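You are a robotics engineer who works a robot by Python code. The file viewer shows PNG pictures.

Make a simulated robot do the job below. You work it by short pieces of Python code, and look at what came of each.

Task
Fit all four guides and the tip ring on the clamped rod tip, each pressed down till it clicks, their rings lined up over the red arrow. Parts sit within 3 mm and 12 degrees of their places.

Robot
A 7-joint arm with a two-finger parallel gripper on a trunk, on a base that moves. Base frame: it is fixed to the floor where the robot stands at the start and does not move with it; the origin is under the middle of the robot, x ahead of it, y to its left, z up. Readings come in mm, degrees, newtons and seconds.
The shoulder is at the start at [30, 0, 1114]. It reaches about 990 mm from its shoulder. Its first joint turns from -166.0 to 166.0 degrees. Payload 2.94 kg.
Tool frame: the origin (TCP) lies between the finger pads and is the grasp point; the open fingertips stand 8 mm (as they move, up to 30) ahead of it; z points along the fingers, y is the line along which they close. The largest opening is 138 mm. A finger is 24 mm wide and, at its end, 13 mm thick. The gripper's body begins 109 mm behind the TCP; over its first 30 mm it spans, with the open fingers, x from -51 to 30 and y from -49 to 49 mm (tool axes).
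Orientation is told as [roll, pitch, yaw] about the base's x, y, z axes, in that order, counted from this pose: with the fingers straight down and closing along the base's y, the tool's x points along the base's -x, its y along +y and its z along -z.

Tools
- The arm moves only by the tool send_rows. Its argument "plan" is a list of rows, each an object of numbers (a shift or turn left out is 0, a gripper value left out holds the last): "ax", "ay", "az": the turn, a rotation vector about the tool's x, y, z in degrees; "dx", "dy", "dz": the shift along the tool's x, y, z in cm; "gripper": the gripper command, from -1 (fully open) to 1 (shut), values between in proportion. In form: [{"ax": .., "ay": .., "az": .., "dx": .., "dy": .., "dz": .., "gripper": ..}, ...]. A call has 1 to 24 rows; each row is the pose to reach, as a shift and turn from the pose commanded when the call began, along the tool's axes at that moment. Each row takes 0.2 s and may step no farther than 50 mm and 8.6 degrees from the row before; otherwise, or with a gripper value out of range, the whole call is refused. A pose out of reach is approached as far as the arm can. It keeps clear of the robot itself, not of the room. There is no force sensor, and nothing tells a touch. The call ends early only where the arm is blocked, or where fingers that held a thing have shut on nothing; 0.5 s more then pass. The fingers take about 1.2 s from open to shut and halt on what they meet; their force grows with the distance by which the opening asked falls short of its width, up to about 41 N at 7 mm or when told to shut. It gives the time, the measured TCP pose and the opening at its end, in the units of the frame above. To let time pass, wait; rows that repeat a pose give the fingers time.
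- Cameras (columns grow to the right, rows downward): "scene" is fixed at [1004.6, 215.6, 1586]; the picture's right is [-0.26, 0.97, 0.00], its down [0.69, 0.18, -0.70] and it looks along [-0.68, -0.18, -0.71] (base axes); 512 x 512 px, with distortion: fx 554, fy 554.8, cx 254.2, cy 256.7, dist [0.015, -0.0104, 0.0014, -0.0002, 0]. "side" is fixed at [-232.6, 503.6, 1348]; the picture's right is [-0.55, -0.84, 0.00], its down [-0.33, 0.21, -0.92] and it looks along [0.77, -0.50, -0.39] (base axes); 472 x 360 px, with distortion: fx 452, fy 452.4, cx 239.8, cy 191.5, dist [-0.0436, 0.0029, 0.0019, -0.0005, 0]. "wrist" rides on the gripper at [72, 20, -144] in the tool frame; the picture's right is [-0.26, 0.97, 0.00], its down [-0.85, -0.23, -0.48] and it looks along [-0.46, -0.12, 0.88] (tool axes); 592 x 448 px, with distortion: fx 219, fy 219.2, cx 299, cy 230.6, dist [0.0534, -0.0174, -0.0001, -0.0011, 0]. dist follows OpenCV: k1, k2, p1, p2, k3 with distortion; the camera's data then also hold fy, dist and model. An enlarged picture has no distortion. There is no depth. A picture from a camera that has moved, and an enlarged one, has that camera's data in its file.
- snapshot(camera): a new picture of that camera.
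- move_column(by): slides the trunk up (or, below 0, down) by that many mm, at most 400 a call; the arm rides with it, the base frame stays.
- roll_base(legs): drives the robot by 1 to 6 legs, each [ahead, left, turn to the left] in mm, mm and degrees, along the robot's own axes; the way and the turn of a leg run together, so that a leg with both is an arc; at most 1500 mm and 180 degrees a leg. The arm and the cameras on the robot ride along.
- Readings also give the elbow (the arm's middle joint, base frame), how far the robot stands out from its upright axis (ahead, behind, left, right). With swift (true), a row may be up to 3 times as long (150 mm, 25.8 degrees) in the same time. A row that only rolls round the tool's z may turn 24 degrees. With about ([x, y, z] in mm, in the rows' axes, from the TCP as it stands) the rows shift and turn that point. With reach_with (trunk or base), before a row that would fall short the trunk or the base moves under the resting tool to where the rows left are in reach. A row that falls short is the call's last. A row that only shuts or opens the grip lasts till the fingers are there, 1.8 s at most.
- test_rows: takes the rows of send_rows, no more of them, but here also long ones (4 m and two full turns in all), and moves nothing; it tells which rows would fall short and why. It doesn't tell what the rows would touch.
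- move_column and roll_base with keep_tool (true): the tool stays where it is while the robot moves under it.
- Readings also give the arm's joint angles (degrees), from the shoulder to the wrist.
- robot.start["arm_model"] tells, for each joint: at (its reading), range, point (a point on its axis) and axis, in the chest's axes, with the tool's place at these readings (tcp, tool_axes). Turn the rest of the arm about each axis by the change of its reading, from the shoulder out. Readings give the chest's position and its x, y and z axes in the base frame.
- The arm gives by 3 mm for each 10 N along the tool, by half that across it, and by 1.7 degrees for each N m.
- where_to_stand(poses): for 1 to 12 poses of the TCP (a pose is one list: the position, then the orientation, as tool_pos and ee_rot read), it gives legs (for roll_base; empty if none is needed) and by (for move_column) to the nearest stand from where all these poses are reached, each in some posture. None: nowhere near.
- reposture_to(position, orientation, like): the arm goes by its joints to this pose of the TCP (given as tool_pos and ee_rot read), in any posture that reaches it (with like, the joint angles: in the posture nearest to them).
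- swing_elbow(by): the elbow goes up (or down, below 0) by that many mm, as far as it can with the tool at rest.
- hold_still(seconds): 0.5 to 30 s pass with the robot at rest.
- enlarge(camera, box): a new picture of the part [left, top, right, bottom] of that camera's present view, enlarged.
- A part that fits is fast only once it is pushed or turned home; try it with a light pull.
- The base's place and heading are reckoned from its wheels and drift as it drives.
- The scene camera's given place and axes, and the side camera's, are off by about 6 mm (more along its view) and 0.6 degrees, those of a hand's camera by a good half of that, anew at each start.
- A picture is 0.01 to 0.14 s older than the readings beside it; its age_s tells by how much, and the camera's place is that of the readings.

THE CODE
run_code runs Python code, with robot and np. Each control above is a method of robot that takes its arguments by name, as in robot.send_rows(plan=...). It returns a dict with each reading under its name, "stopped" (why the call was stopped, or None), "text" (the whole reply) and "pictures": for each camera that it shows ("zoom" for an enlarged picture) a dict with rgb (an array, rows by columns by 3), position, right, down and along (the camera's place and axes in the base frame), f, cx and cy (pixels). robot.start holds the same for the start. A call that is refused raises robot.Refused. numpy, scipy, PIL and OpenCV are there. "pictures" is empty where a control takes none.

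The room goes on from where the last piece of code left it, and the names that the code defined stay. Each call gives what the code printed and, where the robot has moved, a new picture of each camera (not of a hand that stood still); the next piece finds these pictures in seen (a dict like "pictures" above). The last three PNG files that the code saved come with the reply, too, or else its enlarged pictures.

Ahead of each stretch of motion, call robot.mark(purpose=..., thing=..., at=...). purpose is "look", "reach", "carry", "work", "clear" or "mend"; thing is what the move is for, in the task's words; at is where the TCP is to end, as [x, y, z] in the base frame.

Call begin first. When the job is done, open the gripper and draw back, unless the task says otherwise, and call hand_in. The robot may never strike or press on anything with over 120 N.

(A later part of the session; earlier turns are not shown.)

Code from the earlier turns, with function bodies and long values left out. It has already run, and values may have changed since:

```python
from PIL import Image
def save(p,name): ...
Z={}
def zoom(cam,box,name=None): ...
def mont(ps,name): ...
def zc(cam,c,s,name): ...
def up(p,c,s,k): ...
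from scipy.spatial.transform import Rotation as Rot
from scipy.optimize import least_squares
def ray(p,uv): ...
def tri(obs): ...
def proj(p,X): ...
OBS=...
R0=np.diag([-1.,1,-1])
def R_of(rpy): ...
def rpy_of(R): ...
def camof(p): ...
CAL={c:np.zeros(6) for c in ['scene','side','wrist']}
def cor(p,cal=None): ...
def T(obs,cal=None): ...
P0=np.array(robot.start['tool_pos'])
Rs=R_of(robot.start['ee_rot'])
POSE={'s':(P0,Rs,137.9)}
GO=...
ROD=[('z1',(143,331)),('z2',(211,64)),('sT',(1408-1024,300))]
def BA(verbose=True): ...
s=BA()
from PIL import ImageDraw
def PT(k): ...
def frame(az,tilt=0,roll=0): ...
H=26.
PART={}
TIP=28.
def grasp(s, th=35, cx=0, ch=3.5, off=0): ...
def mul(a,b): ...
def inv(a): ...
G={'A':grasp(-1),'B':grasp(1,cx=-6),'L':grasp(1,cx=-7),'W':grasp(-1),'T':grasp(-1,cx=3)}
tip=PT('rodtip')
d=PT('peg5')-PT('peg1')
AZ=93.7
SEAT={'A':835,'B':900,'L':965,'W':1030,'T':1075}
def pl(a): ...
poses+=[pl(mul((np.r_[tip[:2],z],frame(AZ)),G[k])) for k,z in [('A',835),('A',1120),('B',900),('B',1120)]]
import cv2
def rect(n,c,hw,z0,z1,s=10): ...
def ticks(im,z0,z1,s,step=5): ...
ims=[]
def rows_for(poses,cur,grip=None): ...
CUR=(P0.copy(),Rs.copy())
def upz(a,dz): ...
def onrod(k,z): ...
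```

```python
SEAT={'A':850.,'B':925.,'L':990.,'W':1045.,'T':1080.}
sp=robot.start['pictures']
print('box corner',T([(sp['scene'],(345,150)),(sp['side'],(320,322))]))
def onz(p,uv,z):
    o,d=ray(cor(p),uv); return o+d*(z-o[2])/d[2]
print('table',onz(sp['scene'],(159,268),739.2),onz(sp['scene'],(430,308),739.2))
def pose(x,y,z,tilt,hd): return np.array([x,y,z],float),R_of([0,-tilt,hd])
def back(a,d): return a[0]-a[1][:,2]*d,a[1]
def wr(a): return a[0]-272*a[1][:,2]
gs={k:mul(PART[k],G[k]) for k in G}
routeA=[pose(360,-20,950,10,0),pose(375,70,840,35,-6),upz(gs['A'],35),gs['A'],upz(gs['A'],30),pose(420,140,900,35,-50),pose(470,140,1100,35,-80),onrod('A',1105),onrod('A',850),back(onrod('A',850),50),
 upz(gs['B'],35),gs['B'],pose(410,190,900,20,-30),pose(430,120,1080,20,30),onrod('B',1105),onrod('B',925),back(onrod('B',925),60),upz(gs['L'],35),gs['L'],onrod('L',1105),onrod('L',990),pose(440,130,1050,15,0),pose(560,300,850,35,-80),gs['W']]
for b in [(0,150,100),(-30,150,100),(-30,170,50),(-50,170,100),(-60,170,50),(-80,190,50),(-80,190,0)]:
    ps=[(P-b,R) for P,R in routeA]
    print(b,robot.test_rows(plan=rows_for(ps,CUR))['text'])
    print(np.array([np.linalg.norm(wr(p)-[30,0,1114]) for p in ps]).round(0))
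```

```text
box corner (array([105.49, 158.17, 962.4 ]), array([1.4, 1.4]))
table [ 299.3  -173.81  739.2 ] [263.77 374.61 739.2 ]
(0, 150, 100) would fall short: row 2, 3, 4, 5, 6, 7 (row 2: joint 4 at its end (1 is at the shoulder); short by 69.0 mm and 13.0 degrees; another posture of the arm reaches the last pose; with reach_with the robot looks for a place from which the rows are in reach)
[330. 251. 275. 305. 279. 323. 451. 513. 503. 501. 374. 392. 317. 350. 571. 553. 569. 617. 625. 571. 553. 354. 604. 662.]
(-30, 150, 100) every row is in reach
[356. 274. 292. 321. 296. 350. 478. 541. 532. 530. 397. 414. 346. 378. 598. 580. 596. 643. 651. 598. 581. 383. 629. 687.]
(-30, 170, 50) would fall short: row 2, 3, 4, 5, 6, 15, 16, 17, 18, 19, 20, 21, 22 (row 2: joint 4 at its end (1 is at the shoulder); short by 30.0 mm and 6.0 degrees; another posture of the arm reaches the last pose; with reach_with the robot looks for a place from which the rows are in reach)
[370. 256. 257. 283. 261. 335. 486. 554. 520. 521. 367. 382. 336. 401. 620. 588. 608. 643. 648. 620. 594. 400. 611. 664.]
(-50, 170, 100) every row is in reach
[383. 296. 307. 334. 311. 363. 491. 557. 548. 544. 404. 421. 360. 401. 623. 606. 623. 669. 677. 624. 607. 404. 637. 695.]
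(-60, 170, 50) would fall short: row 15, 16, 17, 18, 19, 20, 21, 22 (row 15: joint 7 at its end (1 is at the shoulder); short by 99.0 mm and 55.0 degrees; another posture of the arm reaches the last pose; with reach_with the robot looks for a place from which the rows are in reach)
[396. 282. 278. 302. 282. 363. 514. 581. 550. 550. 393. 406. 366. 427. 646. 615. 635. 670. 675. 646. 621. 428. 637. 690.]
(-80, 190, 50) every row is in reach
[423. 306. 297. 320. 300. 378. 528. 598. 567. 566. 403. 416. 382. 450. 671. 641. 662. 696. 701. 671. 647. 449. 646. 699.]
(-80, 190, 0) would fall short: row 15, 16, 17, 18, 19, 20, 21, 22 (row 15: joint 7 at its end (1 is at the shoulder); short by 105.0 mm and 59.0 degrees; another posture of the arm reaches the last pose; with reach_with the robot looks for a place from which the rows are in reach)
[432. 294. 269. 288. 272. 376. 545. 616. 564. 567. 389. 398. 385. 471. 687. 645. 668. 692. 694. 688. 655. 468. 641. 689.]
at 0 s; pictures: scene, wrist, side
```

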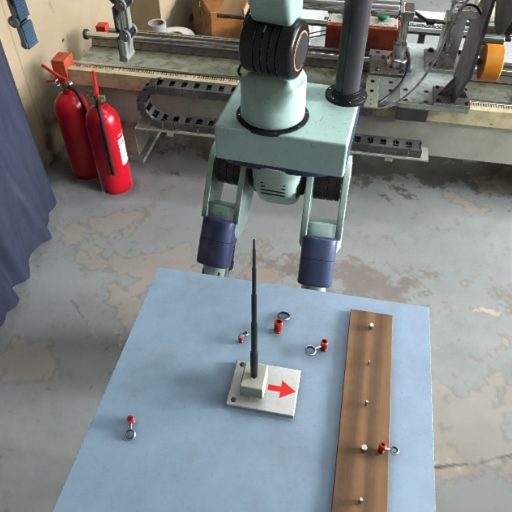

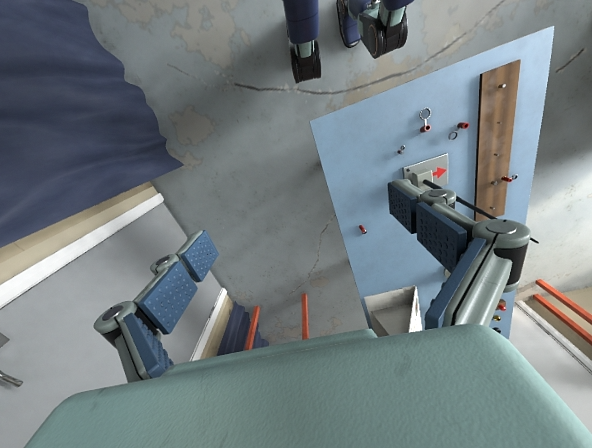

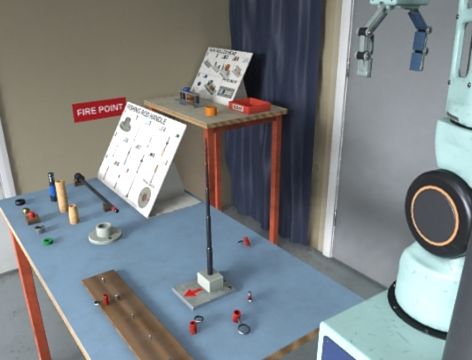

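```python
for b in [(-50,155,85),(-50,155,95)]:
    ps=[(P-b,R) for P,R in routeA]
    t=robot.test_rows(plan=rows_for(ps,CUR))['text']; print(b,t)
    if t.startswith('every'): break
if t.startswith('every'):
    robot.mark(purpose='reach',thing='largest guide',at=[float(v) for v in gs['A'][0]])
    r=robot.roll_base(legs=[[b[0],b[1],0]]); print(r['text'])
    r=robot.move_column(by=b[2],keep_tool=True); print(r['text'])
    LAST=r
```

```text
(-50, 155, 85) every row is in reach
t: 2.1
tool_pos: [290.7, -63.3, 1228.5]
ee_rot: [0.0, 0.0, 0.1]
width: 137.9
joint angles: [9.2, -1.4, -25.1, 92.8, -0.6, 88.5, -34.3]
elbow: [1.7, 133.2, 1472.7]
trunk travel left (down, up): [-334.0, 119.0]
robot x, y, heading: [-49.7, 151.9, -0.0]
stands out: [390.0, 283.0, 283.0, 309.0]
chest position: [-49.2, 153.1, 1114.0]
chest axes: [[1.0, 0.0012, -0.0001], [-0.0012, 1.0, 0.0002], [0.0001, -0.0002, 1.0]]
t: 3.9
tool_pos: [291.0, -63.2, 1228.6]
ee_rot: [0.0, 0.0, 0.1]
width: 137.9
joint angles: [6.9, -0.6, -27.7, 106.1, -0.3, 74.5, -34.6]
elbow: [5.3, 133.9, 1559.3]
trunk travel left (down, up): [-419.0, 34.0]
robot x, y, heading: [-49.8, 152.2, -0.0]
stands out: [390.0, 283.0, 283.0, 309.0]
chest position: [-48.5, 153.2, 1199.3]
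chest axes: [[1.0, 0.0012, 0.0], [-0.0012, 1.0, 0.0], [0.0, 0.0, 1.0]]
at 4 s; pictures: scene, wrist, side
```

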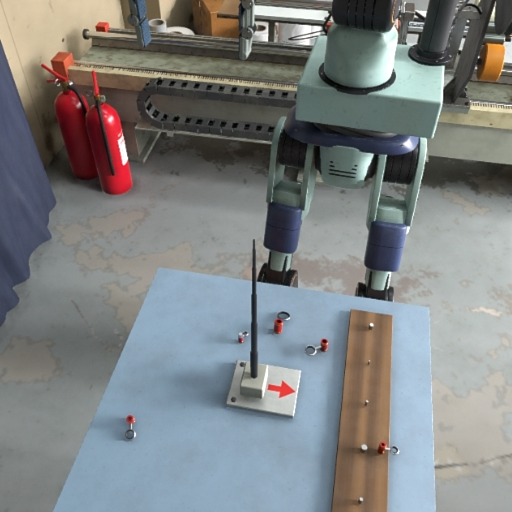

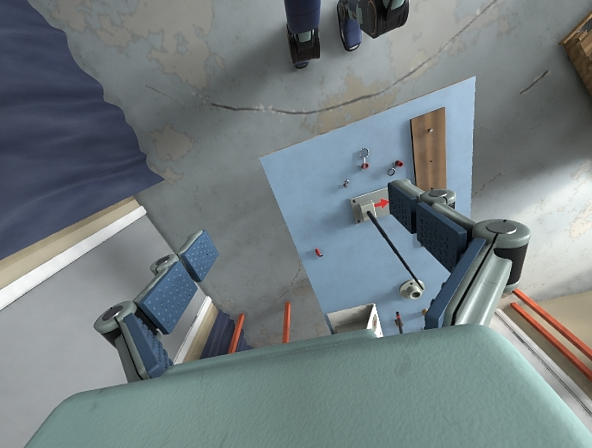

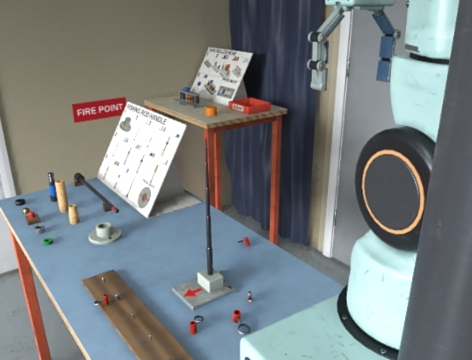

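```python
FULL={}
def meas(r=None):
    r=r or LAST; return np.array(r['tool_pos']),R_of(r['ee_rot']),r['width']
def projd(p,X):
    p=cor(p); v=np.asarray(X)-p['position']; z=v@p['along']; x=v@p['right']/z; y=v@p['down']/z
    k1,k2,p1,p2,k3=p['dist']; r2=x*x+y*y; f=1+k1*r2+k2*r2*r2
    return np.array([p['cx']+p['f']*(x*f+2*p1*x*y+p2*(r2+2*x*x)),p['cy']+p['fy']*(y*f+p1*(r2+2*y*y)+2*p2*x*y)])
def zat(cam,X,half,name,key=None):
    p=robot.snapshot(camera=cam)['pictures'][cam] if (cam=='wrist' or cam not in FULL) else FULL[cam]
    FULL[cam]=p; uv=projd(p,X); z=(X-p['position'])@p['along']; s=half*p['f']/z; h,w=p['rgb'].shape[:2]
    s=min(max(s,8),h/2-1); uv=np.clip(uv,[s,s],[w-s,h-s])
    q=zoom(cam,[int(round(v)) for v in (uv[0]-s,uv[1]-s,uv[0]+s,uv[1]+s)]); q['key']=key; Z[name]=q; return q
for n in ['w0','w0L','wTip','wG1','wG2','wP']: Z[n]['key']='s'
POSE['b']=meas(); P,R,w=POSE['b']
GC=s.x[18:22].copy()
def cap(pose,sx,sy,wh,cz):
    P,R,w=pose; return P+R@np.array([sx*GC[0],sy*(w/2+GC[1+wh]),cz-wh*GC[3]])
def marks(n,Xs,col='lime',r=3):
    im=Image.fromarray(Z[n]['rgb']); d=ImageDraw.Draw(im)
    for X in Xs:
        u,v=proj(cor(n),X); d.line([(u-r,v),(u+r,v)],fill=col); d.line([(u,v-r),(u,v+r)],fill=col)
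    return {'rgb':np.array(im)}
ims=[]
for cam,sx in [('scene',-1),('side',1)]:
    for sy in (-1,1):
        n='b%s%d'%(cam,sy); X=cap(POSE['b'],sx,sy,0,-29.5); zat(cam,X,40,n); ims.append(marks(n,[X])); print(n,proj(cor(n),X))
mont(ims,'a.png')
zat('wrist',np.array([430,110,760.]),100,'bw1','b');zat('wrist',PT('Ltop'),60,'bw2','b');zat('wrist',tip,40,'bw3','b')
mont([marks(n,[PT(k) for k in OBS]) for n in ['bw1','bw2','bw3']],'b.png')
for k in OBS: print(k,[proj(cor(n),PT(k)).round(1) for n in ['bw1','bw2','bw3']])
print({k:v for k,v in FULL['wrist'].items() if k!='rgb'}); print(repr(LAST['tool_pos']),repr(LAST['ee_rot']),list(FULL['wrist']['right']))
```

```text
bscene-1 [256.32 177.03]
bscene1 [255.65 255.69]
bside-1 [234.61 182.14]
bside1 [235.69 179.87]
Atop [array([269.1, 142.6]), array([ 880.9, -888.8]), array([-238. , -932.3])]
Aring [array([256.6,  61.3]), array([  856.5, -1047.8]), array([ -256.5, -1052.7])]
Btop [array([485.8, 135.8]), array([1304.9, -902.1]), array([  83.1, -942.4])]
Bring [array([427.6, 184.4]), array([1191. , -807.1]), array([  -3.2, -870.4])]
Ttop [array([142.7, 277.6]), array([ 633.7, -624.6]), array([-425.2, -732.2])]
Tring [array([148.1, 245.1]), array([ 644.2, -688.1]), array([-417.3, -780.3])]
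Ltop [array([-32.7, 710.2]), array([290.5, 221.8]), array([-685.2,  -91.1])]
Lring [array([-19.5, 714.6]), array([316.3, 230.4]), array([-665.6,  -84.6])]
Wtop [array([774. , 435.2]), array([1868.8, -316.3]), array([ 510.2, -498.7])]
Wring [array([805.9, 413.8]), array([1931.2, -358.1]), array([ 557.5, -530.3])]
rodtip [array([631.8, 925.4]), array([1590.5,  642.8]), array([299.4, 227.7])]
arrowtip [array([420.7, 368. ]), array([1177.5, -447.7]), array([ -13.4, -598.2])]
plate1 [array([410.2, 278.3]), array([1157. , -623.2]), array([ -28.9, -731.1])]
plate2 [array([437.6, 446.2]), array([1210.6, -294.8]), array([  11.7, -482.4])]
bolt [array([195. , 368.2]), array([ 736.1, -447.4]), array([-347.7, -598. ])]
peg2 [array([681.9, 121.3]), array([1688.6, -930.4]), array([ 373.7, -963.8])]
peg3 [array([692.2, 294.2]), array([1708.8, -592.2]), array([ 389. , -707.7])]
peg4 [array([700.7, 448.5]), array([1725.3, -290.3]), array([ 401.5, -479. ])]
peg5 [array([708.2, 586.7]), array([1740. ,  -19.8]), array([ 412.6, -274.1])]
peg1 [array([672.2, -72. ]), array([ 1669.7, -1308.6]), array([  359.4, -1250.2])]
{'position': array([ 217.6,  -42.6, 1371.1]), 'right': array([0.26, 0.97, 0.  ]), 'down': array([ 0.85, -0.23,  0.47]), 'along': array([ 0.46, -0.12, -0.88]), 'f': 219.0, 'cx': 299.0, 'cy': 230.6, 'fy': 219.2, 'dist': array([ 0.05, -0.02, -0.  , -0.  ,  0.  ]), 'model': 'radial', 'age_s': 0.032}
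[291.0, -63.2, 1228.6] [0.0, 0.0, 0.1] [np.float64(0.2605), np.float64(0.9655), np.float64(0.0002)]
at 4 s; pictures: a.png, b.png
```

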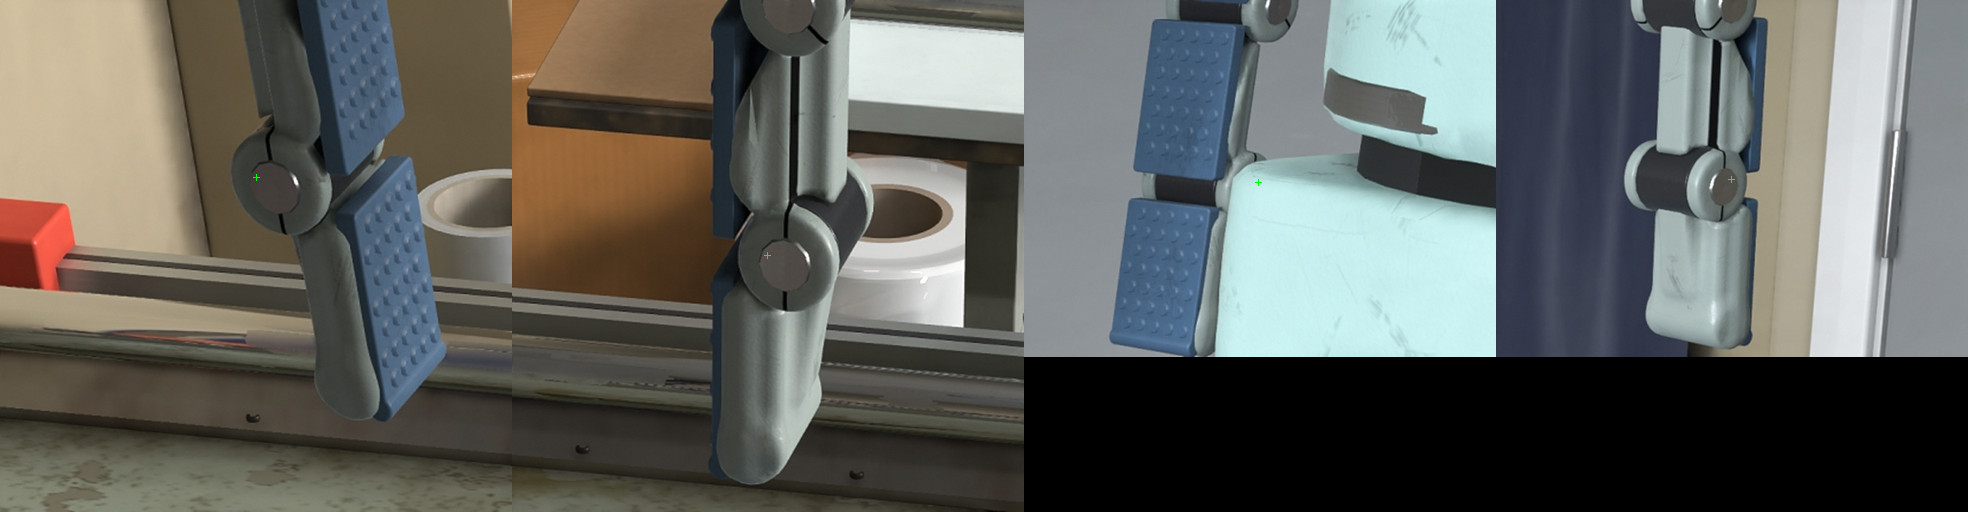

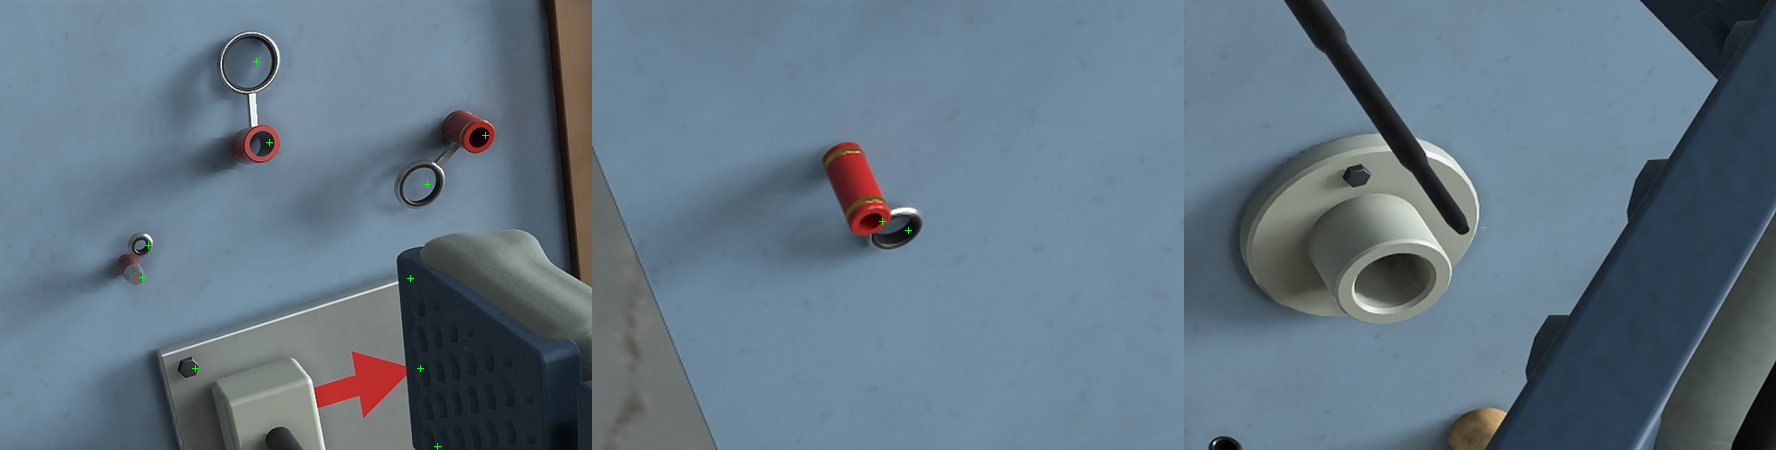

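```python
for k,n,uv in [('Atop','bw1',(261.5,143.7)),('Aring','bw1',(249.5,62)),('Btop','bw1',(478.7,136.3)),('Bring','bw1',(420,184.5)),('Ttop','bw1',(135,278.5)),('Tring','bw1',(141,245.7)),('bolt','bw1',(188,368.5)),('Ltop','bw2',(870.5-592,221.5)),('rodtip','bw3',(1464-1184,230.5))]: OBS[k].append((n,uv))
GO+=[('bscene-1',(275,187),-1,-1,0,'b'),('bscene1',(784-512,265),-1,1,0,'b'),('bside1',(1724-1496,186.5),1,1,0,'b')]
ERR={}
def cpose(key,err=None):
    P,R,w=POSE[key]; e=(ERR if err is None else err).get(key,np.zeros(6))
    return P+e[:3],Rot.from_rotvec(np.radians(e[3:])).as_matrix()@R,w
def cor(p,cal=None,err=None):
    if isinstance(p,str): p=Z[p]
    c=(cal or CAL)[camof(p)]
    M=np.array([p['right'],p['down'],p['along']]).T
    M2=M@Rot.from_rotvec(np.radians(c[3:])).as_matrix(); pos=np.array(p['position'])+M@c[:3]
    err=ERR if err is None else err
    if camof(p)=='wrist' and p.get('key') in err:
        e=err[p['key']]; P=POSE[p['key']][0]; Q=Rot.from_rotvec(np.radians(e[3:])).as_matrix(); pos=P+e[:3]+Q@(pos-P); M2=Q@M2
    q=dict(p); q['position']=pos; q['right'],q['down'],q['along']=M2.T
    return q
CZ={}
def BA(verbose=True):
    global tip
    keys=list(POSE); ws=sorted({round(POSE[g[5]][2]) for g in GO}); nw=len(ws)
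    def unpack(x):
        return {'scene':x[:6],'side':x[6:12],'wrist':x[12:18]},x[18:22],dict(zip(ws,x[22:22+nw])),dict(zip(keys,x[22+nw:].reshape(-1,6)))
    def res(x,show=False):
        cal,g,cz,er=unpack(x); r=[]; C={}
        def cc(n):
            if n not in C: C[n]=cor(n,cal,er)
            return C[n]
        def err(n,uv,X):
            p=cc(n); z=(X-p['position'])@p['along']; return (proj(p,X)-uv)*z/p['f']
        PT={}
        for k,o in OBS.items():
            X,_=tri([(cc(n),uv) for n,uv in o]);PT[k]=X
            for n,uv in o: r+=list(err(n,uv,X)/0.2)
            if show: print(k,X,_)
        for n,uv,sx,sy,wh,pk in GO:
            P,R,w=cpose(pk,er)
            X=P+R@np.array([sx*g[0],sy*(w/2+g[1+wh]),cz[round(w)]-wh*g[3]])
            e=err(n,uv,X); r+=list(e/0.25)
            if show: print(n,e,end='; ')
        for n,uv in ROD:
            o,d=ray(cc(n),uv); nn=np.cross(d,[0,0,1]); nn/=np.linalg.norm(nn); e=(PT['rodtip']-o)@nn; r.append(e/0.2)
            if show: print('rod',n,round(e,2))
        zs=np.array([PT['peg%d'%i][2] for i in range(1,6)]); r+=list((zs-zs.mean())/0.4)
        for c,s in [('scene',1),('side',1),('wrist',.55)]:
            r+=list(cal[c]/(np.array([4,4,6,.35,.35,.35])*s))
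        for k in keys: r+=list(er[k]/(np.array([3,3,1,.15,.15,.3]) if k=='s' else np.array([.6,.6,.6,.12,.12,.12])))
        return np.array(r)
    x0=np.r_[CAL['scene'],CAL['side'],CAL['wrist'],GC,[CZ.get(w,-29.5 if w>130 else -9) for w in ws],np.concatenate([ERR.get(k,np.zeros(6)) for k in keys])]
    s=least_squares(res,x0,loss='soft_l1',f_scale=2,max_nfev=15)
    cal,g,cz,er=unpack(s.x); CAL.update(cal); ERR.update(er); CZ.update(cz); GC[:]=g; res(s.x,verbose); print(cal,g,cz,er,s.cost)
    tip=T(OBS['rodtip'])[0]
    for k in 'ABLWT':
        t,r=T(OBS[k+'top'])[0],T(OBS[k+'ring'])[0]; d=r-t; az=np.degrees(np.arctan2(d[1],d[0])); L=np.sqrt(d@d-9.6**2)
        tilt=np.degrees(np.arctan2(-d[2],np.hypot(d[0],d[1]))-np.arctan2(9.6,L))
        F=frame(az,tilt if k in 'AL' else 0); PART[k]=(t-H*F[:,2],F); print(k,PART[k][0],np.array([az,tilt,L]))
    print('tip',tip)
import time; t0=time.time(); BA(); print(time.time()-t0)
# models
DIM={'A':dict(ro=7.75,rb=5.1,L=34,Ro=12.5,Ri=9.5),'B':dict(ro=6.8,rb=4.15,L=28,Ro=10.5,Ri=7.5),'L':dict(ro=5.95,rb=3.3,L=23.3,Ro=8.7,Ri=5.7),'W':dict(ro=5.2,rb=2.55,L=19.5,Ro=7.2,Ri=4.2),'T':dict(ro=4.2,rb=2.9,L=12.2,Ro=5.3,Ri=2.3)}
def circ(c,r,n=48):
    a=np.linspace(0,2*np.pi,n,endpoint=False); return np.array(c)+r*np.stack([np.cos(a),np.sin(a),0*a],1)
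def model(k):
    D=DIM[k]; return np.concatenate([circ([0,0,H],D['rb'],24),circ([0,0,H-.5],D['ro']),circ([0,0,.5],D['ro']),circ([D['L'],0,15],D['Ro']),circ([D['L'],0,16.4],D['Ri'])])
def view(n,k,pp,half=None,size=500,extra=None):
    p=cor(n); X=pp[0]+model(k)@pp[1].T; uv=proj(p,X)
    c=(uv.max(0)+uv.min(0))/2; hs=half or (uv.max(0)-uv.min(0)).max()*.6; sc=size/2/hs
    M=np.array([[sc,0,size/2-sc*c[0]],[0,sc,size/2-sc*c[1]]]); im=cv2.warpAffine(p['rgb'],M,(size,size),flags=cv2.INTER_CUBIC)
    for u in uv@M[:,:2].T+M[:,2]: cv2.circle(im,(int(u[0]*16),int(u[1]*16)),14,(0,255,0),-1,cv2.LINE_AA,4)
    if extra is not None:
        for u in proj(p,extra)@M[:,:2].T+M[:,2]: cv2.circle(im,(int(u[0]*16),int(u[1]*16)),14,(255,255,0),-1,cv2.LINE_AA,4)
    return {'rgb':im}
mont([view(n,'A',PART['A']) for n in ['sA','dA','w0','bw1']],'a.png')
mont([view(n,'L',PART['L']) for n in ['sL','dL','w0L','bw2']],'b.png')
mont([view(n,k,PART[k]) for n,k in [('sB','B'),('dB','B'),('sW','W'),('sT','T')]],'c.png')
```

```text
Atop [390.52  98.68 767.14] [0.3  0.38 0.39 0.14]
Aring [360.38 102.08 749.12] [0.11 0.37 0.31 0.1 ]
Btop [412.12 187.58 765.77] [0.04 0.07 0.1  0.1 ]
Bring [429.59 165.7  756.02] [0.06 0.09 0.27 0.17]
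Ttop [434.82  37.87 765.84] [0.12 0.03 0.06 0.18]
Tring [424.12  43.97 756.32] [0.2  0.3  0.34 0.04]
Ltop [639.18 -87.72 766.16] [0.11 0.47 0.37 0.2 ]
Lring [656.19 -82.87 748.29] [0.08 0.08]
Wtop [583.15 306.   773.27] [0.36 0.03 0.36]
Wring [581.53 325.46 763.8 ] [0.44 0.24 0.54]
rodtip [ 521.22   86.4  1096.58] [0.17 0.2  0.57 0.31]
arrowtip [516.47 157.65 752.82] [0.57 0.46 0.8 ]
plate1 [472.57 157.01 750.46] [0.35 0.34 0.22]
plate2 [559.91 163.15 751.06] [0.06 0.06]
bolt [487.96  55.84 754.67] [0.18 0.18 0.21 0.05]
peg2 [429.56 269.93 760.58] [0.23 0.47 0.33]
peg3 [509.1  275.06 760.92] [0.14 0.23 0.25]
peg4 [588.4  279.8  761.31] [0.07 0.06 0.07]
peg5 [667.95 284.92 760.89] [0.19 0.34 0.41]
peg1 [350.46 264.82 761.71] [0.16 0.16]
sG1 [0.03 0.02]; sG2 [0.   0.12]; sG2 [-0.19  0.06]; dG1 [0.16 0.36]; dG1 [0.02 0.03]; dG2 [ 0.25 -0.12]; dG2 [0.1  0.14]; wG1 [ 0.36 -0.01]; wG1 [0.01 0.12]; wG2 [-0.04  0.1 ]; wG2 [0.11 0.05]; bscene-1 [-0.09 -0.12]; bscene1 [ 0.16 -0.17]; bside1 [-0.11 -0.15]; rod z1 -0.03
rod z2 0.07
rod sT 0.17
{'scene': array([-1.34,  2.58,  2.3 , -0.61,  0.05,  0.05]), 'side': array([ 4.24, -2.7 ,  2.07, -0.23,  0.02,  0.04]), 'wrist': array([ 1.19,  1.87,  1.87,  0.03, -0.04,  0.15])} [13.83 13.46 14.56 40.  ] {138: np.float64(-29.202899515483598)} {'s': array([ 0.06, -2.45,  0.84, -0.02,  0.09, -0.04]), 'b': array([-0.02,  0.21, -0.27,  0.03, -0.04,  0.  ])} 74.4996313556104
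A [397.18  97.93 742.02] [173.58  14.93  33.95]
B [412.12 187.58 739.77] [-51.39   0.3   28.05]
L [629.48 -90.49 742.2 ] [15.93 22.84 23.23]
W [583.15 306.   747.27] [94.78 -0.39 19.46]
T [434.82  37.87 739.84] [150.31  -0.37  12.25]
tip [ 521.22   86.4  1096.58]
2.0050394535064697
at 4 s; pictures: a.png, b.png, c.png
```

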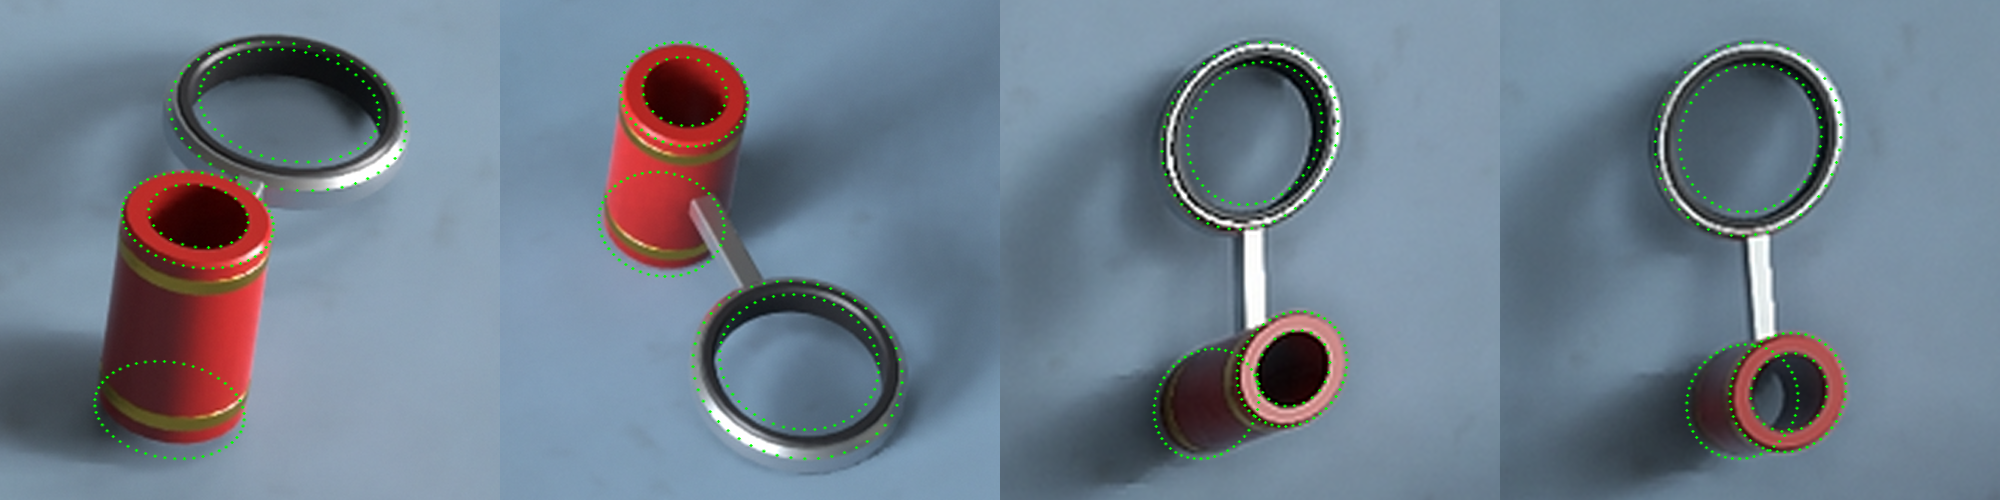

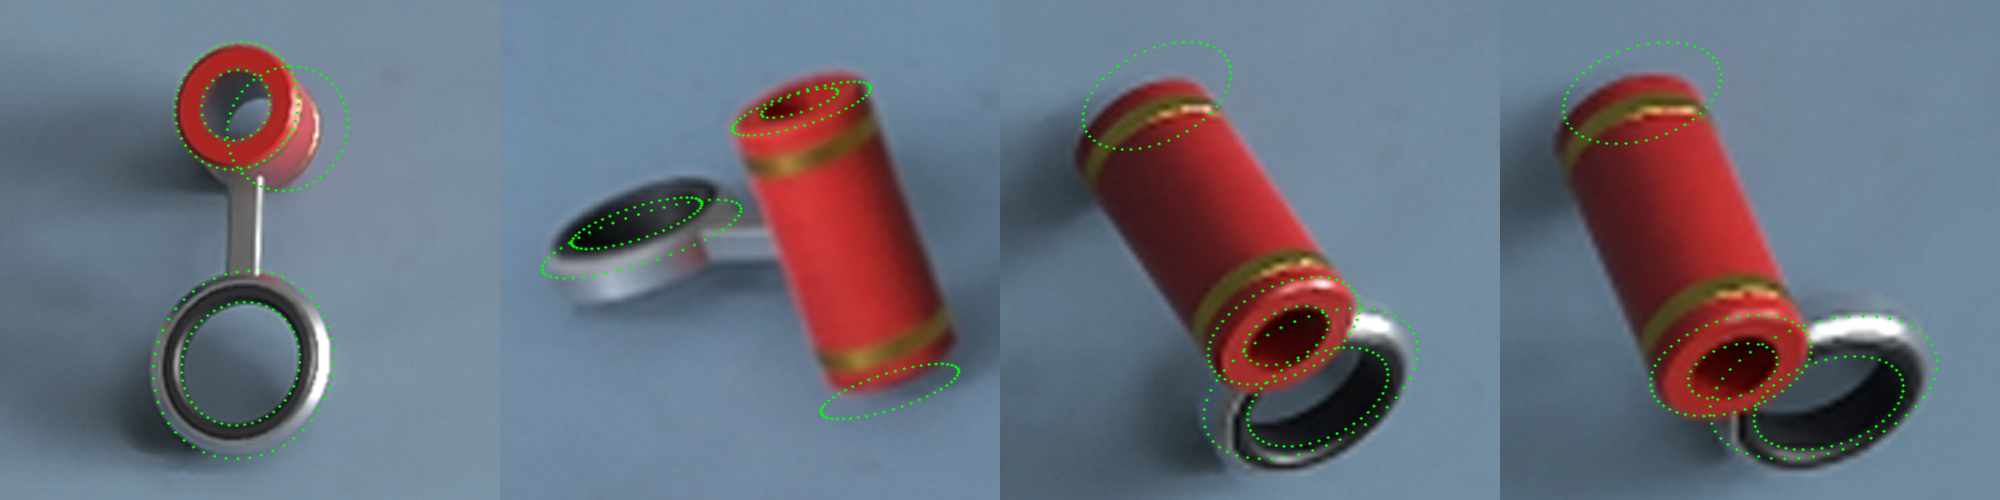

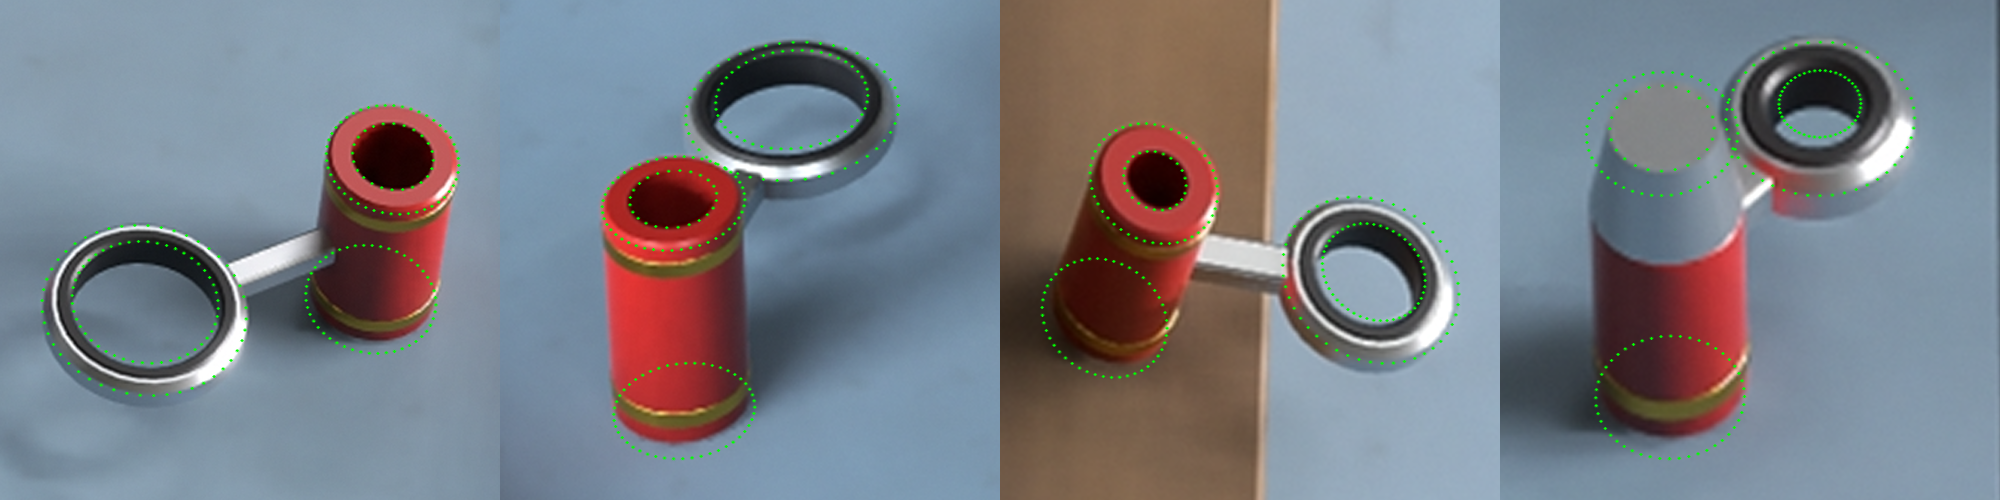

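```python
from scipy.ndimage import map_coordinates, gaussian_filter1d
H=24.
DIM={'A':dict(ro=7.6,rb=5.1,L=34,Ro=12.5,Ri=10,zg=2.6,zg2=21.4),'B':dict(ro=6.7,rb=4.2,L=28,Ro=10.2,Ri=7.7,zg=2.6,zg2=21.4),'L':dict(ro=5.8,rb=3.3,L=23.2,Ro=8.2,Ri=5.7,zg=2.6,zg2=21.4),'W':dict(ro=5.05,rb=2.55,L=19.5,Ro=6.7,Ri=4.2,zg=2.6,zg2=21.4),'T':dict(ro=4.2,rb=2.9,L=12.2,Ro=5.2,Ri=2.7,zg=2.6,zg2=17.5)}
def model(k):
    D=DIM[k]; return np.concatenate([circ([0,0,H],D['rb'],24),circ([0,0,D['zg2']],D['ro']),circ([0,0,D['zg']],D['ro']),circ([D['L'],0,13],D['Ro']),circ([D['L'],0,14],D['Ri'])])
def chans(p):
    if 'ch' not in p:
        a=p['rgb'].astype(float); S=a.sum(2)+40
        p['ch']={'red':(a[...,0]-(a[...,1]+a[...,2])/2)/150,'gold':(a[...,1]-a[...,2])/S*3,'lum':a.mean(2)/90,'R':a[...,0]/120}
    return p['ch']
def occl(X,cam,hand):
    # fingers as boxes in the tool frame
    if hand is None: return np.zeros(len(X),bool)
    P,R,w=hand; x=(X-P)@R; c=(cam-P)@R; d=c-x; d/=np.linalg.norm(d,axis=1)[:,None]
    q=x[:,None]+d[:,None]*np.arange(0.0,90,.5)[None,:,None]
    return ((abs(q[...,0])<12)&(abs(q[...,1])>w/2-.1)&(abs(q[...,1])<w/2+15)&(q[...,2]<TIP+.7)).any(1)
def feats(k,D,pp,cam):
    # list of (kind, parameter) for this view
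    c=(cam-pp[0])@pp[1]; a0=np.arctan2(c[1],c[0]); el=np.arctan2(c[2]-12,np.hypot(c[0],c[1])); F=[]
    for sg in (-1,1):
        for z in np.arange(4.5,20 if k!='T' else 16,1.): F.append(('sil',(sg,z)))
    for a in np.radians(np.arange(-66,67,11)):
        if el<1.2:
            F.append(('g1',a0+a)); F.append(('g2' if k!='T' else 'cap',a0+a))
    if k!='T':
        for a in np.radians(np.arange(0,360,15)): F.append(('bore',a))
    a1=np.arctan2(c[1],c[0]-D['L'])
    for a in np.radians(np.arange(0,360,10)): F.append(('ins',a))
    for a in np.radians(np.arange(-45,46,9)): F.append(('near',a1+a)); F.append(('far',a1+np.pi+a))
    return F
def fpts(F,D,pp,cam):
    c=(cam-pp[0])@pp[1]; a0=np.arctan2(c[1],c[0]); da=np.arccos(D['ro']/np.hypot(c[0],c[1])); X=[];N=[];Tn=[]
    for kind,a in F:
        if kind=='sil':
            z=a[1]; a=a0+a[0]*da; r,cx=D['ro'],0
        else: r,cx,z={'g1':(D['ro']+.1,0,D['zg']),'g2':(D['ro']+.1,0,D['zg2']),'cap':(D['ro'],0,D['zg2']),'bore':(D['rb'],0,H),'ins':(D['Ri']+D.get('di',1.2),D['L'],D.get('zi',14.2)),'near':(D['Ri'],D['L'],12+D.get('hz',1.7)),'far':(D['Ri'],D['L'],12-D.get('hz',1.7))}[kind]
        e=np.array([np.cos(a),np.sin(a),0]); X.append([cx,0,z]+r*e); N.append(e if kind!='cap' else [0,0,1]); Tn.append([0,0,1] if kind=='sil' else [-e[1],e[0],0])
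    return pp[0]+np.array(X)@pp[1].T,np.array(N)@pp[1].T,np.array(Tn)@pp[1].T
def selfocc(X,D,pp,cam,F):
    x=(X-pp[0])@pp[1]; c=(cam-pp[0])@pp[1]; d=c-x; d/=np.linalg.norm(d,axis=1)[:,None]; q=x[:,None]+d[:,None]*np.arange(0,60,.4)[None,:,None]
    ring=np.array([f[0] in('ins','near','far') for f in F]); rr=np.hypot(q[...,0]-D['L'],q[...,1])
    s=((np.hypot(q[...,0],q[...,1])<D['ro']+.7)&(q[...,2]>-.7)&(q[...,2]<H+.7)).any(1)
    r=((abs(q[...,2]-12)<2.9)&(((rr<D['Ro']+.6)&(rr>D['Ri']-.6))|((abs(q[...,1])<2)&(q[...,0]>0)&(q[...,0]<D['L']-D['Ri'])))).any(1)
    return np.where(ring,s,r)
def fit(k,pp,names,hand=None,free=(),rng=(1.5,1,.6,.5),verbose=True,prior=None):
    D=dict(DIM[k]); D.setdefault('di',1.2);D.setdefault('zi',14.2);D.setdefault('hz',1.7)
    for R_ in rng:
        M=[]
        for n in names:
            p=cor(n); ch=chans(Z[n]); cam=p['position']; F=feats(k,D,pp,cam); X,N,Tn=fpts(F,D,pp,cam)
            sc=p['f']/((pp[0]-cam)@p['along']); uv=proj(p,X); t=proj(p,X+.01*Tn)-uv; t/=np.linalg.norm(t,axis=1)[:,None]; nn=np.stack([-t[:,1],t[:,0]],1)
            nn*=np.sign(((proj(p,X+.01*N)-uv)*nn).sum(1))[:,None]
            bad=occl(X,cam,hand)|selfocc(X,D,pp,cam,F); ss=np.arange(-R_-1.5,R_+1.5,.04); keep=[];tg=[]
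            for i,(kind,a) in enumerate(F):
                if bad[i]: continue
                c,sg={'sil':('red',-1),'g1':('gold',0),'g2':('gold',0),'cap':('red',-1),'bore':('R',1),'ins':('lum',1),'near':('lum',-1),'far':('lum',-1)}[kind]
                q=uv[i]+ss[:,None]*sc*nn[i]; v=map_coordinates(ch[c],[q[:,1],q[:,0]],order=1,mode='nearest')
                if kind=='ins': v=np.minimum(v,1.8)
                g=sg*gaussian_filter1d(v,5,order=1)/.04*.6 if sg else -gaussian_filter1d(v,10,order=2)/.0016*.35
                g[abs(ss)>R_]=-9; j=g.argmax()
                if g[j]>.15 and abs(ss[j])<R_-.05: keep.append(i); tg.append(q[j])
            if keep: M.append((p,[F[i] for i in keep],np.array(tg),nn[keep],sc,n))
        def un(x):
            Rn=pp[1]@Rot.from_rotvec(np.radians(x[3:6])).as_matrix(); D2=dict(D)
            for f,v in zip(free,x[6:]): D2[f]=D[f]+v
            return (pp[0]+pp[1]@x[:3],Rn),D2
        def res(x,sep=False):
            q,D2=un(x); r=[((proj(p,fpts(F,D2,q,p['position'])[0])-tg)*nn).sum(1)/sc for p,F,tg,nn,sc,n in M]
            return r if sep else np.concatenate(r+[x[6:]*.1,x[:6]*.005]+([prior(q)] if prior else []))
        s=least_squares(res,np.zeros(6+len(free)),loss='cauchy',f_scale=max(.1,R_/5),max_nfev=20,x_scale='jac'); rr=res(s.x,True); pp,D=un(s.x)
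    if verbose:
        sd=np.sqrt(np.diag(np.linalg.inv(s.jac.T@s.jac)))*.1
        print(k,pp[0],Rot.from_matrix(pp[1]).as_euler('ZYX',degrees=True),{f:round(D[f],2) for f in free},[(m[5],len(r),round(float(np.median(abs(r))),2)) for m,r in zip(M,rr)],'sd',sd[:6])
    if free: DIM[k]=D
    return pp
VW={'A':['sA','dA','w0','bw1'],'B':['sB','dB','w0','bw1'],'L':['sL','dL','w0L','bw2'],'W':['sW','dW'],'T':['sT','dT','w0','bw1']}
PP={}
for k in 'ABLWT':
    F=PART[k][1]; t=PT(k+'top')
    if k=='L':
        ax=PT('Lring')-t; ax/=np.linalg.norm(ax); F=Rot.from_rotvec(ax*np.radians(-8)).as_matrix()@F
    pp=(t-H*F[:,2],F)
    PP[k]=fit(k,pp,VW[k],free=('ro','rb','L','Ri','zg','zg2','di','zi','hz'),prior=(lambda q:(q[0][2:]-741.8)*2) if k=='T' else None)
mont([view(n,'A',PP['A']) for n in VW['A']],'a.png')
mont([view(n,'L',PP['L']) for n in VW['L']],'b.png')
mont([view(n,k,PP[k]) for n,k in [('sB','B'),('dT','T'),('sW','W'),('sT','T')]],'c.png')
```

```text
A [396.43  97.98 743.61] [173.93  14.38   0.09] {'ro': np.float64(7.6), 'rb': np.float64(5.17), 'L': np.float64(33.72), 'Ri': np.float64(10.65), 'zg': np.float64(3.19), 'zg2': np.float64(21.12), 'di': np.float64(0.89), 'zi': np.float64(14.38), 'hz': np.float64(2.51)} [('sA', 131, 0.04), ('dA', 111, 0.05), ('w0', 84, 0.15), ('bw1', 91, 0.09)] sd [0.03 0.03 0.03 0.1  0.07 0.05]
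B [412.28 187.74 741.98] [-51.25   0.28   0.29] {'ro': np.float64(6.57), 'rb': np.float64(4.18), 'L': np.float64(27.89), 'Ri': np.float64(7.67), 'zg': np.float64(2.83), 'zg2': np.float64(20.83), 'di': np.float64(1.51), 'zi': np.float64(14.11), 'hz': np.float64(1.81)} [('sB', 129, 0.07), ('dB', 129, 0.08), ('w0', 102, 0.08), ('bw1', 107, 0.08)] sd [0.03 0.04 0.04 0.12 0.11 0.07]
L [631.54 -92.   743.79] [17.73 21.17 -4.53] {'ro': np.float64(5.65), 'rb': np.float64(3.22), 'L': np.float64(22.81), 'Ri': np.float64(5.7), 'zg': np.float64(3.22), 'zg2': np.float64(21.16), 'di': np.float64(1.54), 'zi': np.float64(14.13), 'hz': np.float64(1.82)} [('sL', 104, 0.05), ('dL', 112, 0.04), ('w0L', 117, 0.17), ('bw2', 119, 0.16)] sd [0.04 0.04 0.04 0.12 0.12 0.07]
W [583.17 306.28 749.62] [94.   -0.1   0.07] {'ro': np.float64(4.94), 'rb': np.float64(2.47), 'L': np.float64(18.84), 'Ri': np.float64(4.3), 'zg': np.float64(3.04), 'zg2': np.float64(21.02), 'di': np.float64(1.33), 'zi': np.float64(14.0), 'hz': np.float64(1.98)} [('sW', 112, 0.03), ('dW', 99, 0.12)] sd [0.05 0.09 0.04 0.21 0.13 0.15]
T [434.94  38.02 742.16] [151.57   0.69   0.04] {'ro': np.float64(4.23), 'rb': np.float64(2.9), 'L': np.float64(12.02), 'Ri': np.float64(2.71), 'zg': np.float64(3.19), 'zg2': np.float64(16.65), 'di': np.float64(1.52), 'zi': np.float64(13.89), 'hz': np.float64(1.81)} [('sT', 95, 0.04), ('dT', 64, 0.04), ('w0', 56, 0.08), ('bw1', 58, 0.08)] sd [0.07 0.07 0.07 0.29 0.27 0.17]
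at 4 s; pictures: a.png, b.png, c.png
```

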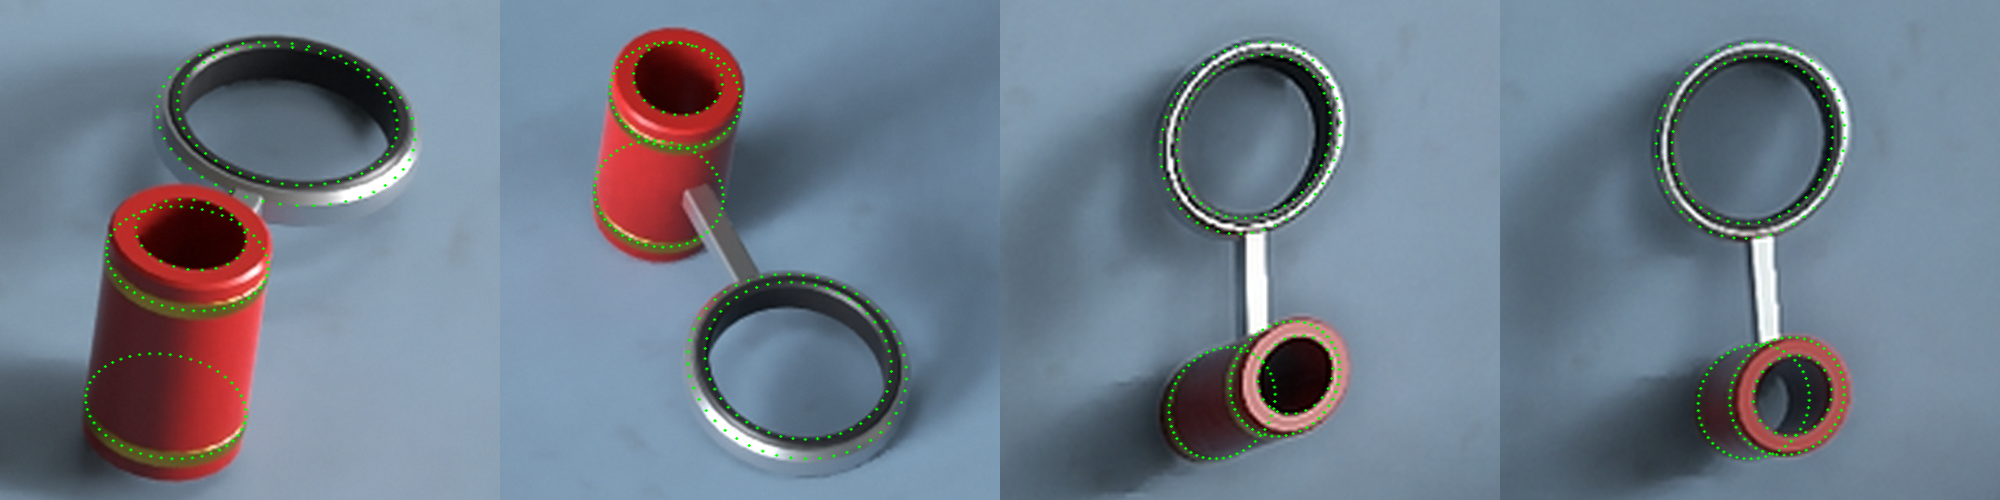

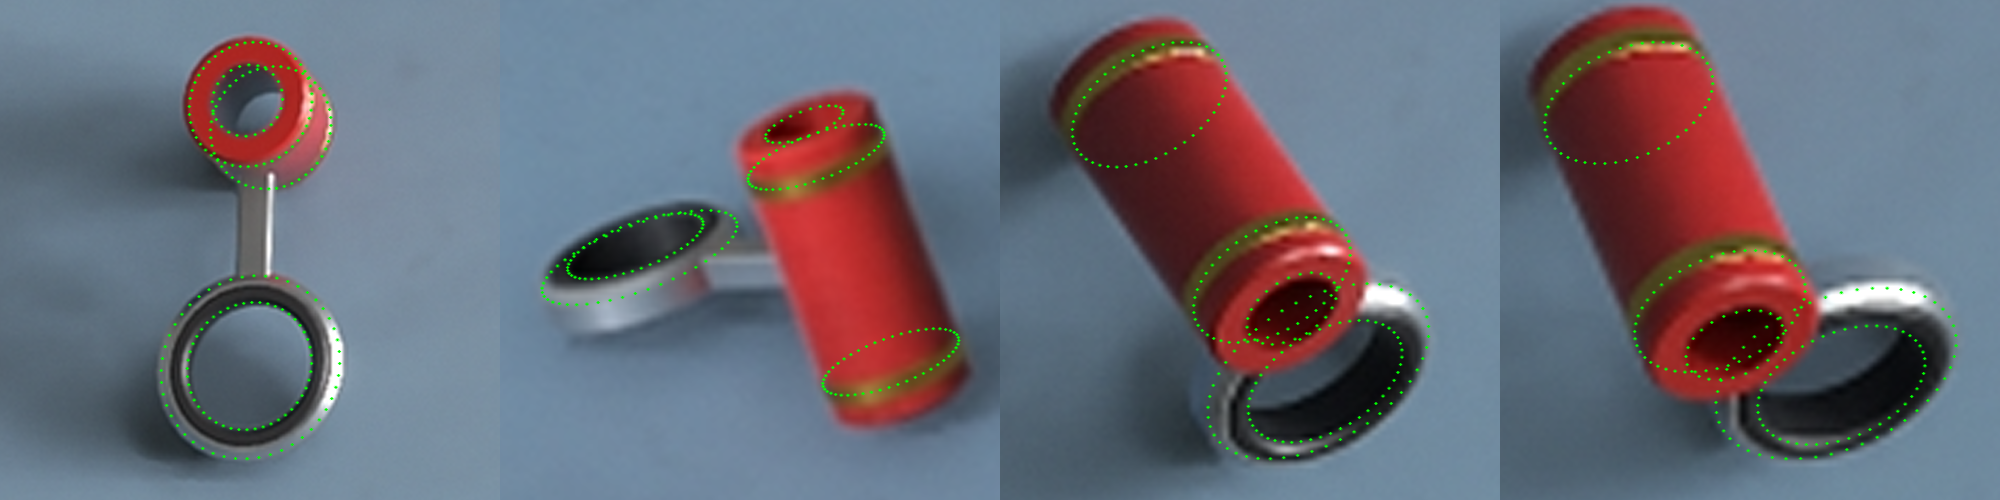

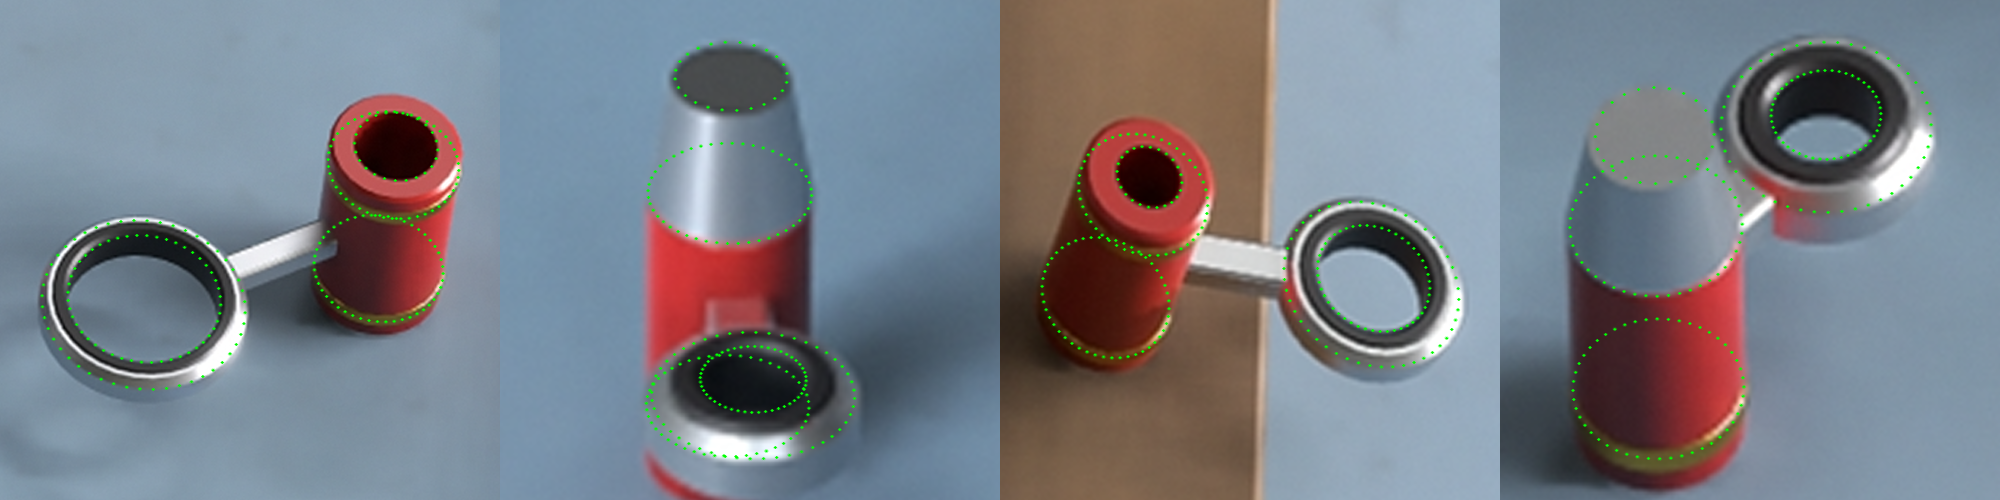

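```python
from scipy.interpolate import CubicSpline, PchipInterpolator
for k in DIM: DIM[k].update(zg=3.05,zg2=21.05 if k!='T' else 16.7,di=1.5,zi=14.1,hz=1.8)
DIM['A']['Ri']=10.15; DIM['W']['Ri']=4.2
def path(cur,wps,step=42,ang=7.0,minrows=2,ease=True):
    ps=[cur]+list(wps); P=np.array([p[0] for p in ps]); Q=np.array([Rot.from_matrix(p[1]).as_quat() for p in ps])
    for i in range(1,len(Q)):
        if Q[i]@Q[i-1]<0: Q[i]*=-1
    def dist(P,Rr): return np.maximum(np.linalg.norm(np.diff(P,axis=0),axis=1)/step,np.degrees((Rr[:-1].inv()*Rr[1:]).magnitude())/ang)
    t=np.r_[0,np.cumsum(dist(P,Rot.from_quat(Q))+1e-6)]
    f=PchipInterpolator(t,np.c_[P,Q]); tt=np.linspace(0,t[-1],800); V=f(tt); s=np.r_[0,np.cumsum(dist(V[:,:3],Rot.from_quat(V[:,3:]))+1e-12)]
    n=max(minrows,int(np.ceil(s[-1])))
    while True:
        i=np.arange(n); w=np.minimum(1,np.minimum((i+1)*.5,(n-i)*.34)) if ease else np.ones(n)
        if w.sum()>=s[-1]: break
        n+=1
    V=f(np.interp(np.cumsum(w)/w.sum()*s[-1],s,tt))
    return [(v[:3],Rot.from_quat(v[3:]).as_matrix()) for v in V]
def gcmd(w): return float(np.clip(1-w/69.,-1,1))
def run(ps,grip=None,quiet=False):
    global CUR,LAST
    if grip is None or np.isscalar(grip): grip=[grip]*len(ps)
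    for i in range(0,len(ps),24):
        r=robot.send_rows(plan=rows_for(ps[i:i+24],CUR,grip[i:i+24])); LAST=r; CUR=ps[i:i+24][-1]
        if r['stopped']:
            print('STOPPED',r['text']); CUR=meas()[:2]; return False
    P,R,w=meas()
    if not quiet: print('t',r['t'],'at',P,r['ee_rot'],'w',w,'err',P-CUR[0],np.degrees(Rot.from_matrix(R@CUR[1].T).as_rotvec()),'q',r['joint angles'],'elbow',r['elbow'],'chest',r['chest position'])
    return True
def test(ps):
    if len(ps)>24: ps=[ps[int(round(i))] for i in np.linspace(0,len(ps)-1,24)]
    t=robot.test_rows(plan=rows_for(ps,CUR))['text']; print(t); return t.startswith('every')
def mark(p,t,a): robot.mark(purpose=p,thing=t,at=[float(v) for v in a[0]])
CUR=meas()[:2]
G['A']=grasp(-1,cx=1.5,ch=3.)
gA=mul(PP['A'],G['A']); pre=upz(gA,28)
ps=path(CUR,[pose(350,-10,960,12,0),pose(375,70,850,38,-5),pre]); print(len(ps))
if test(ps+[gA]):
    mark('reach','largest guide',gA); run(ps,list(np.linspace(-.9,gcmd(36),8))+[gcmd(36)]*(len(ps)-8))
```

```text
14
every row is in reach
t 7.4 at [383.9 100.7 801.5] [-0.2, -49.4, -6.1] w 36.6 err [ 0.12  1.32 -0.73] [-0.04 -0.02 -0.16] q [59.8, 85.0, 34.0, 141.9, -7.2, -75.3, -55.9] elbow [179.5, -148.5, 1202.7] chest [-50.5, 153.0, 1198.8]
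at 7 s; pictures: scene, wrist, side
```

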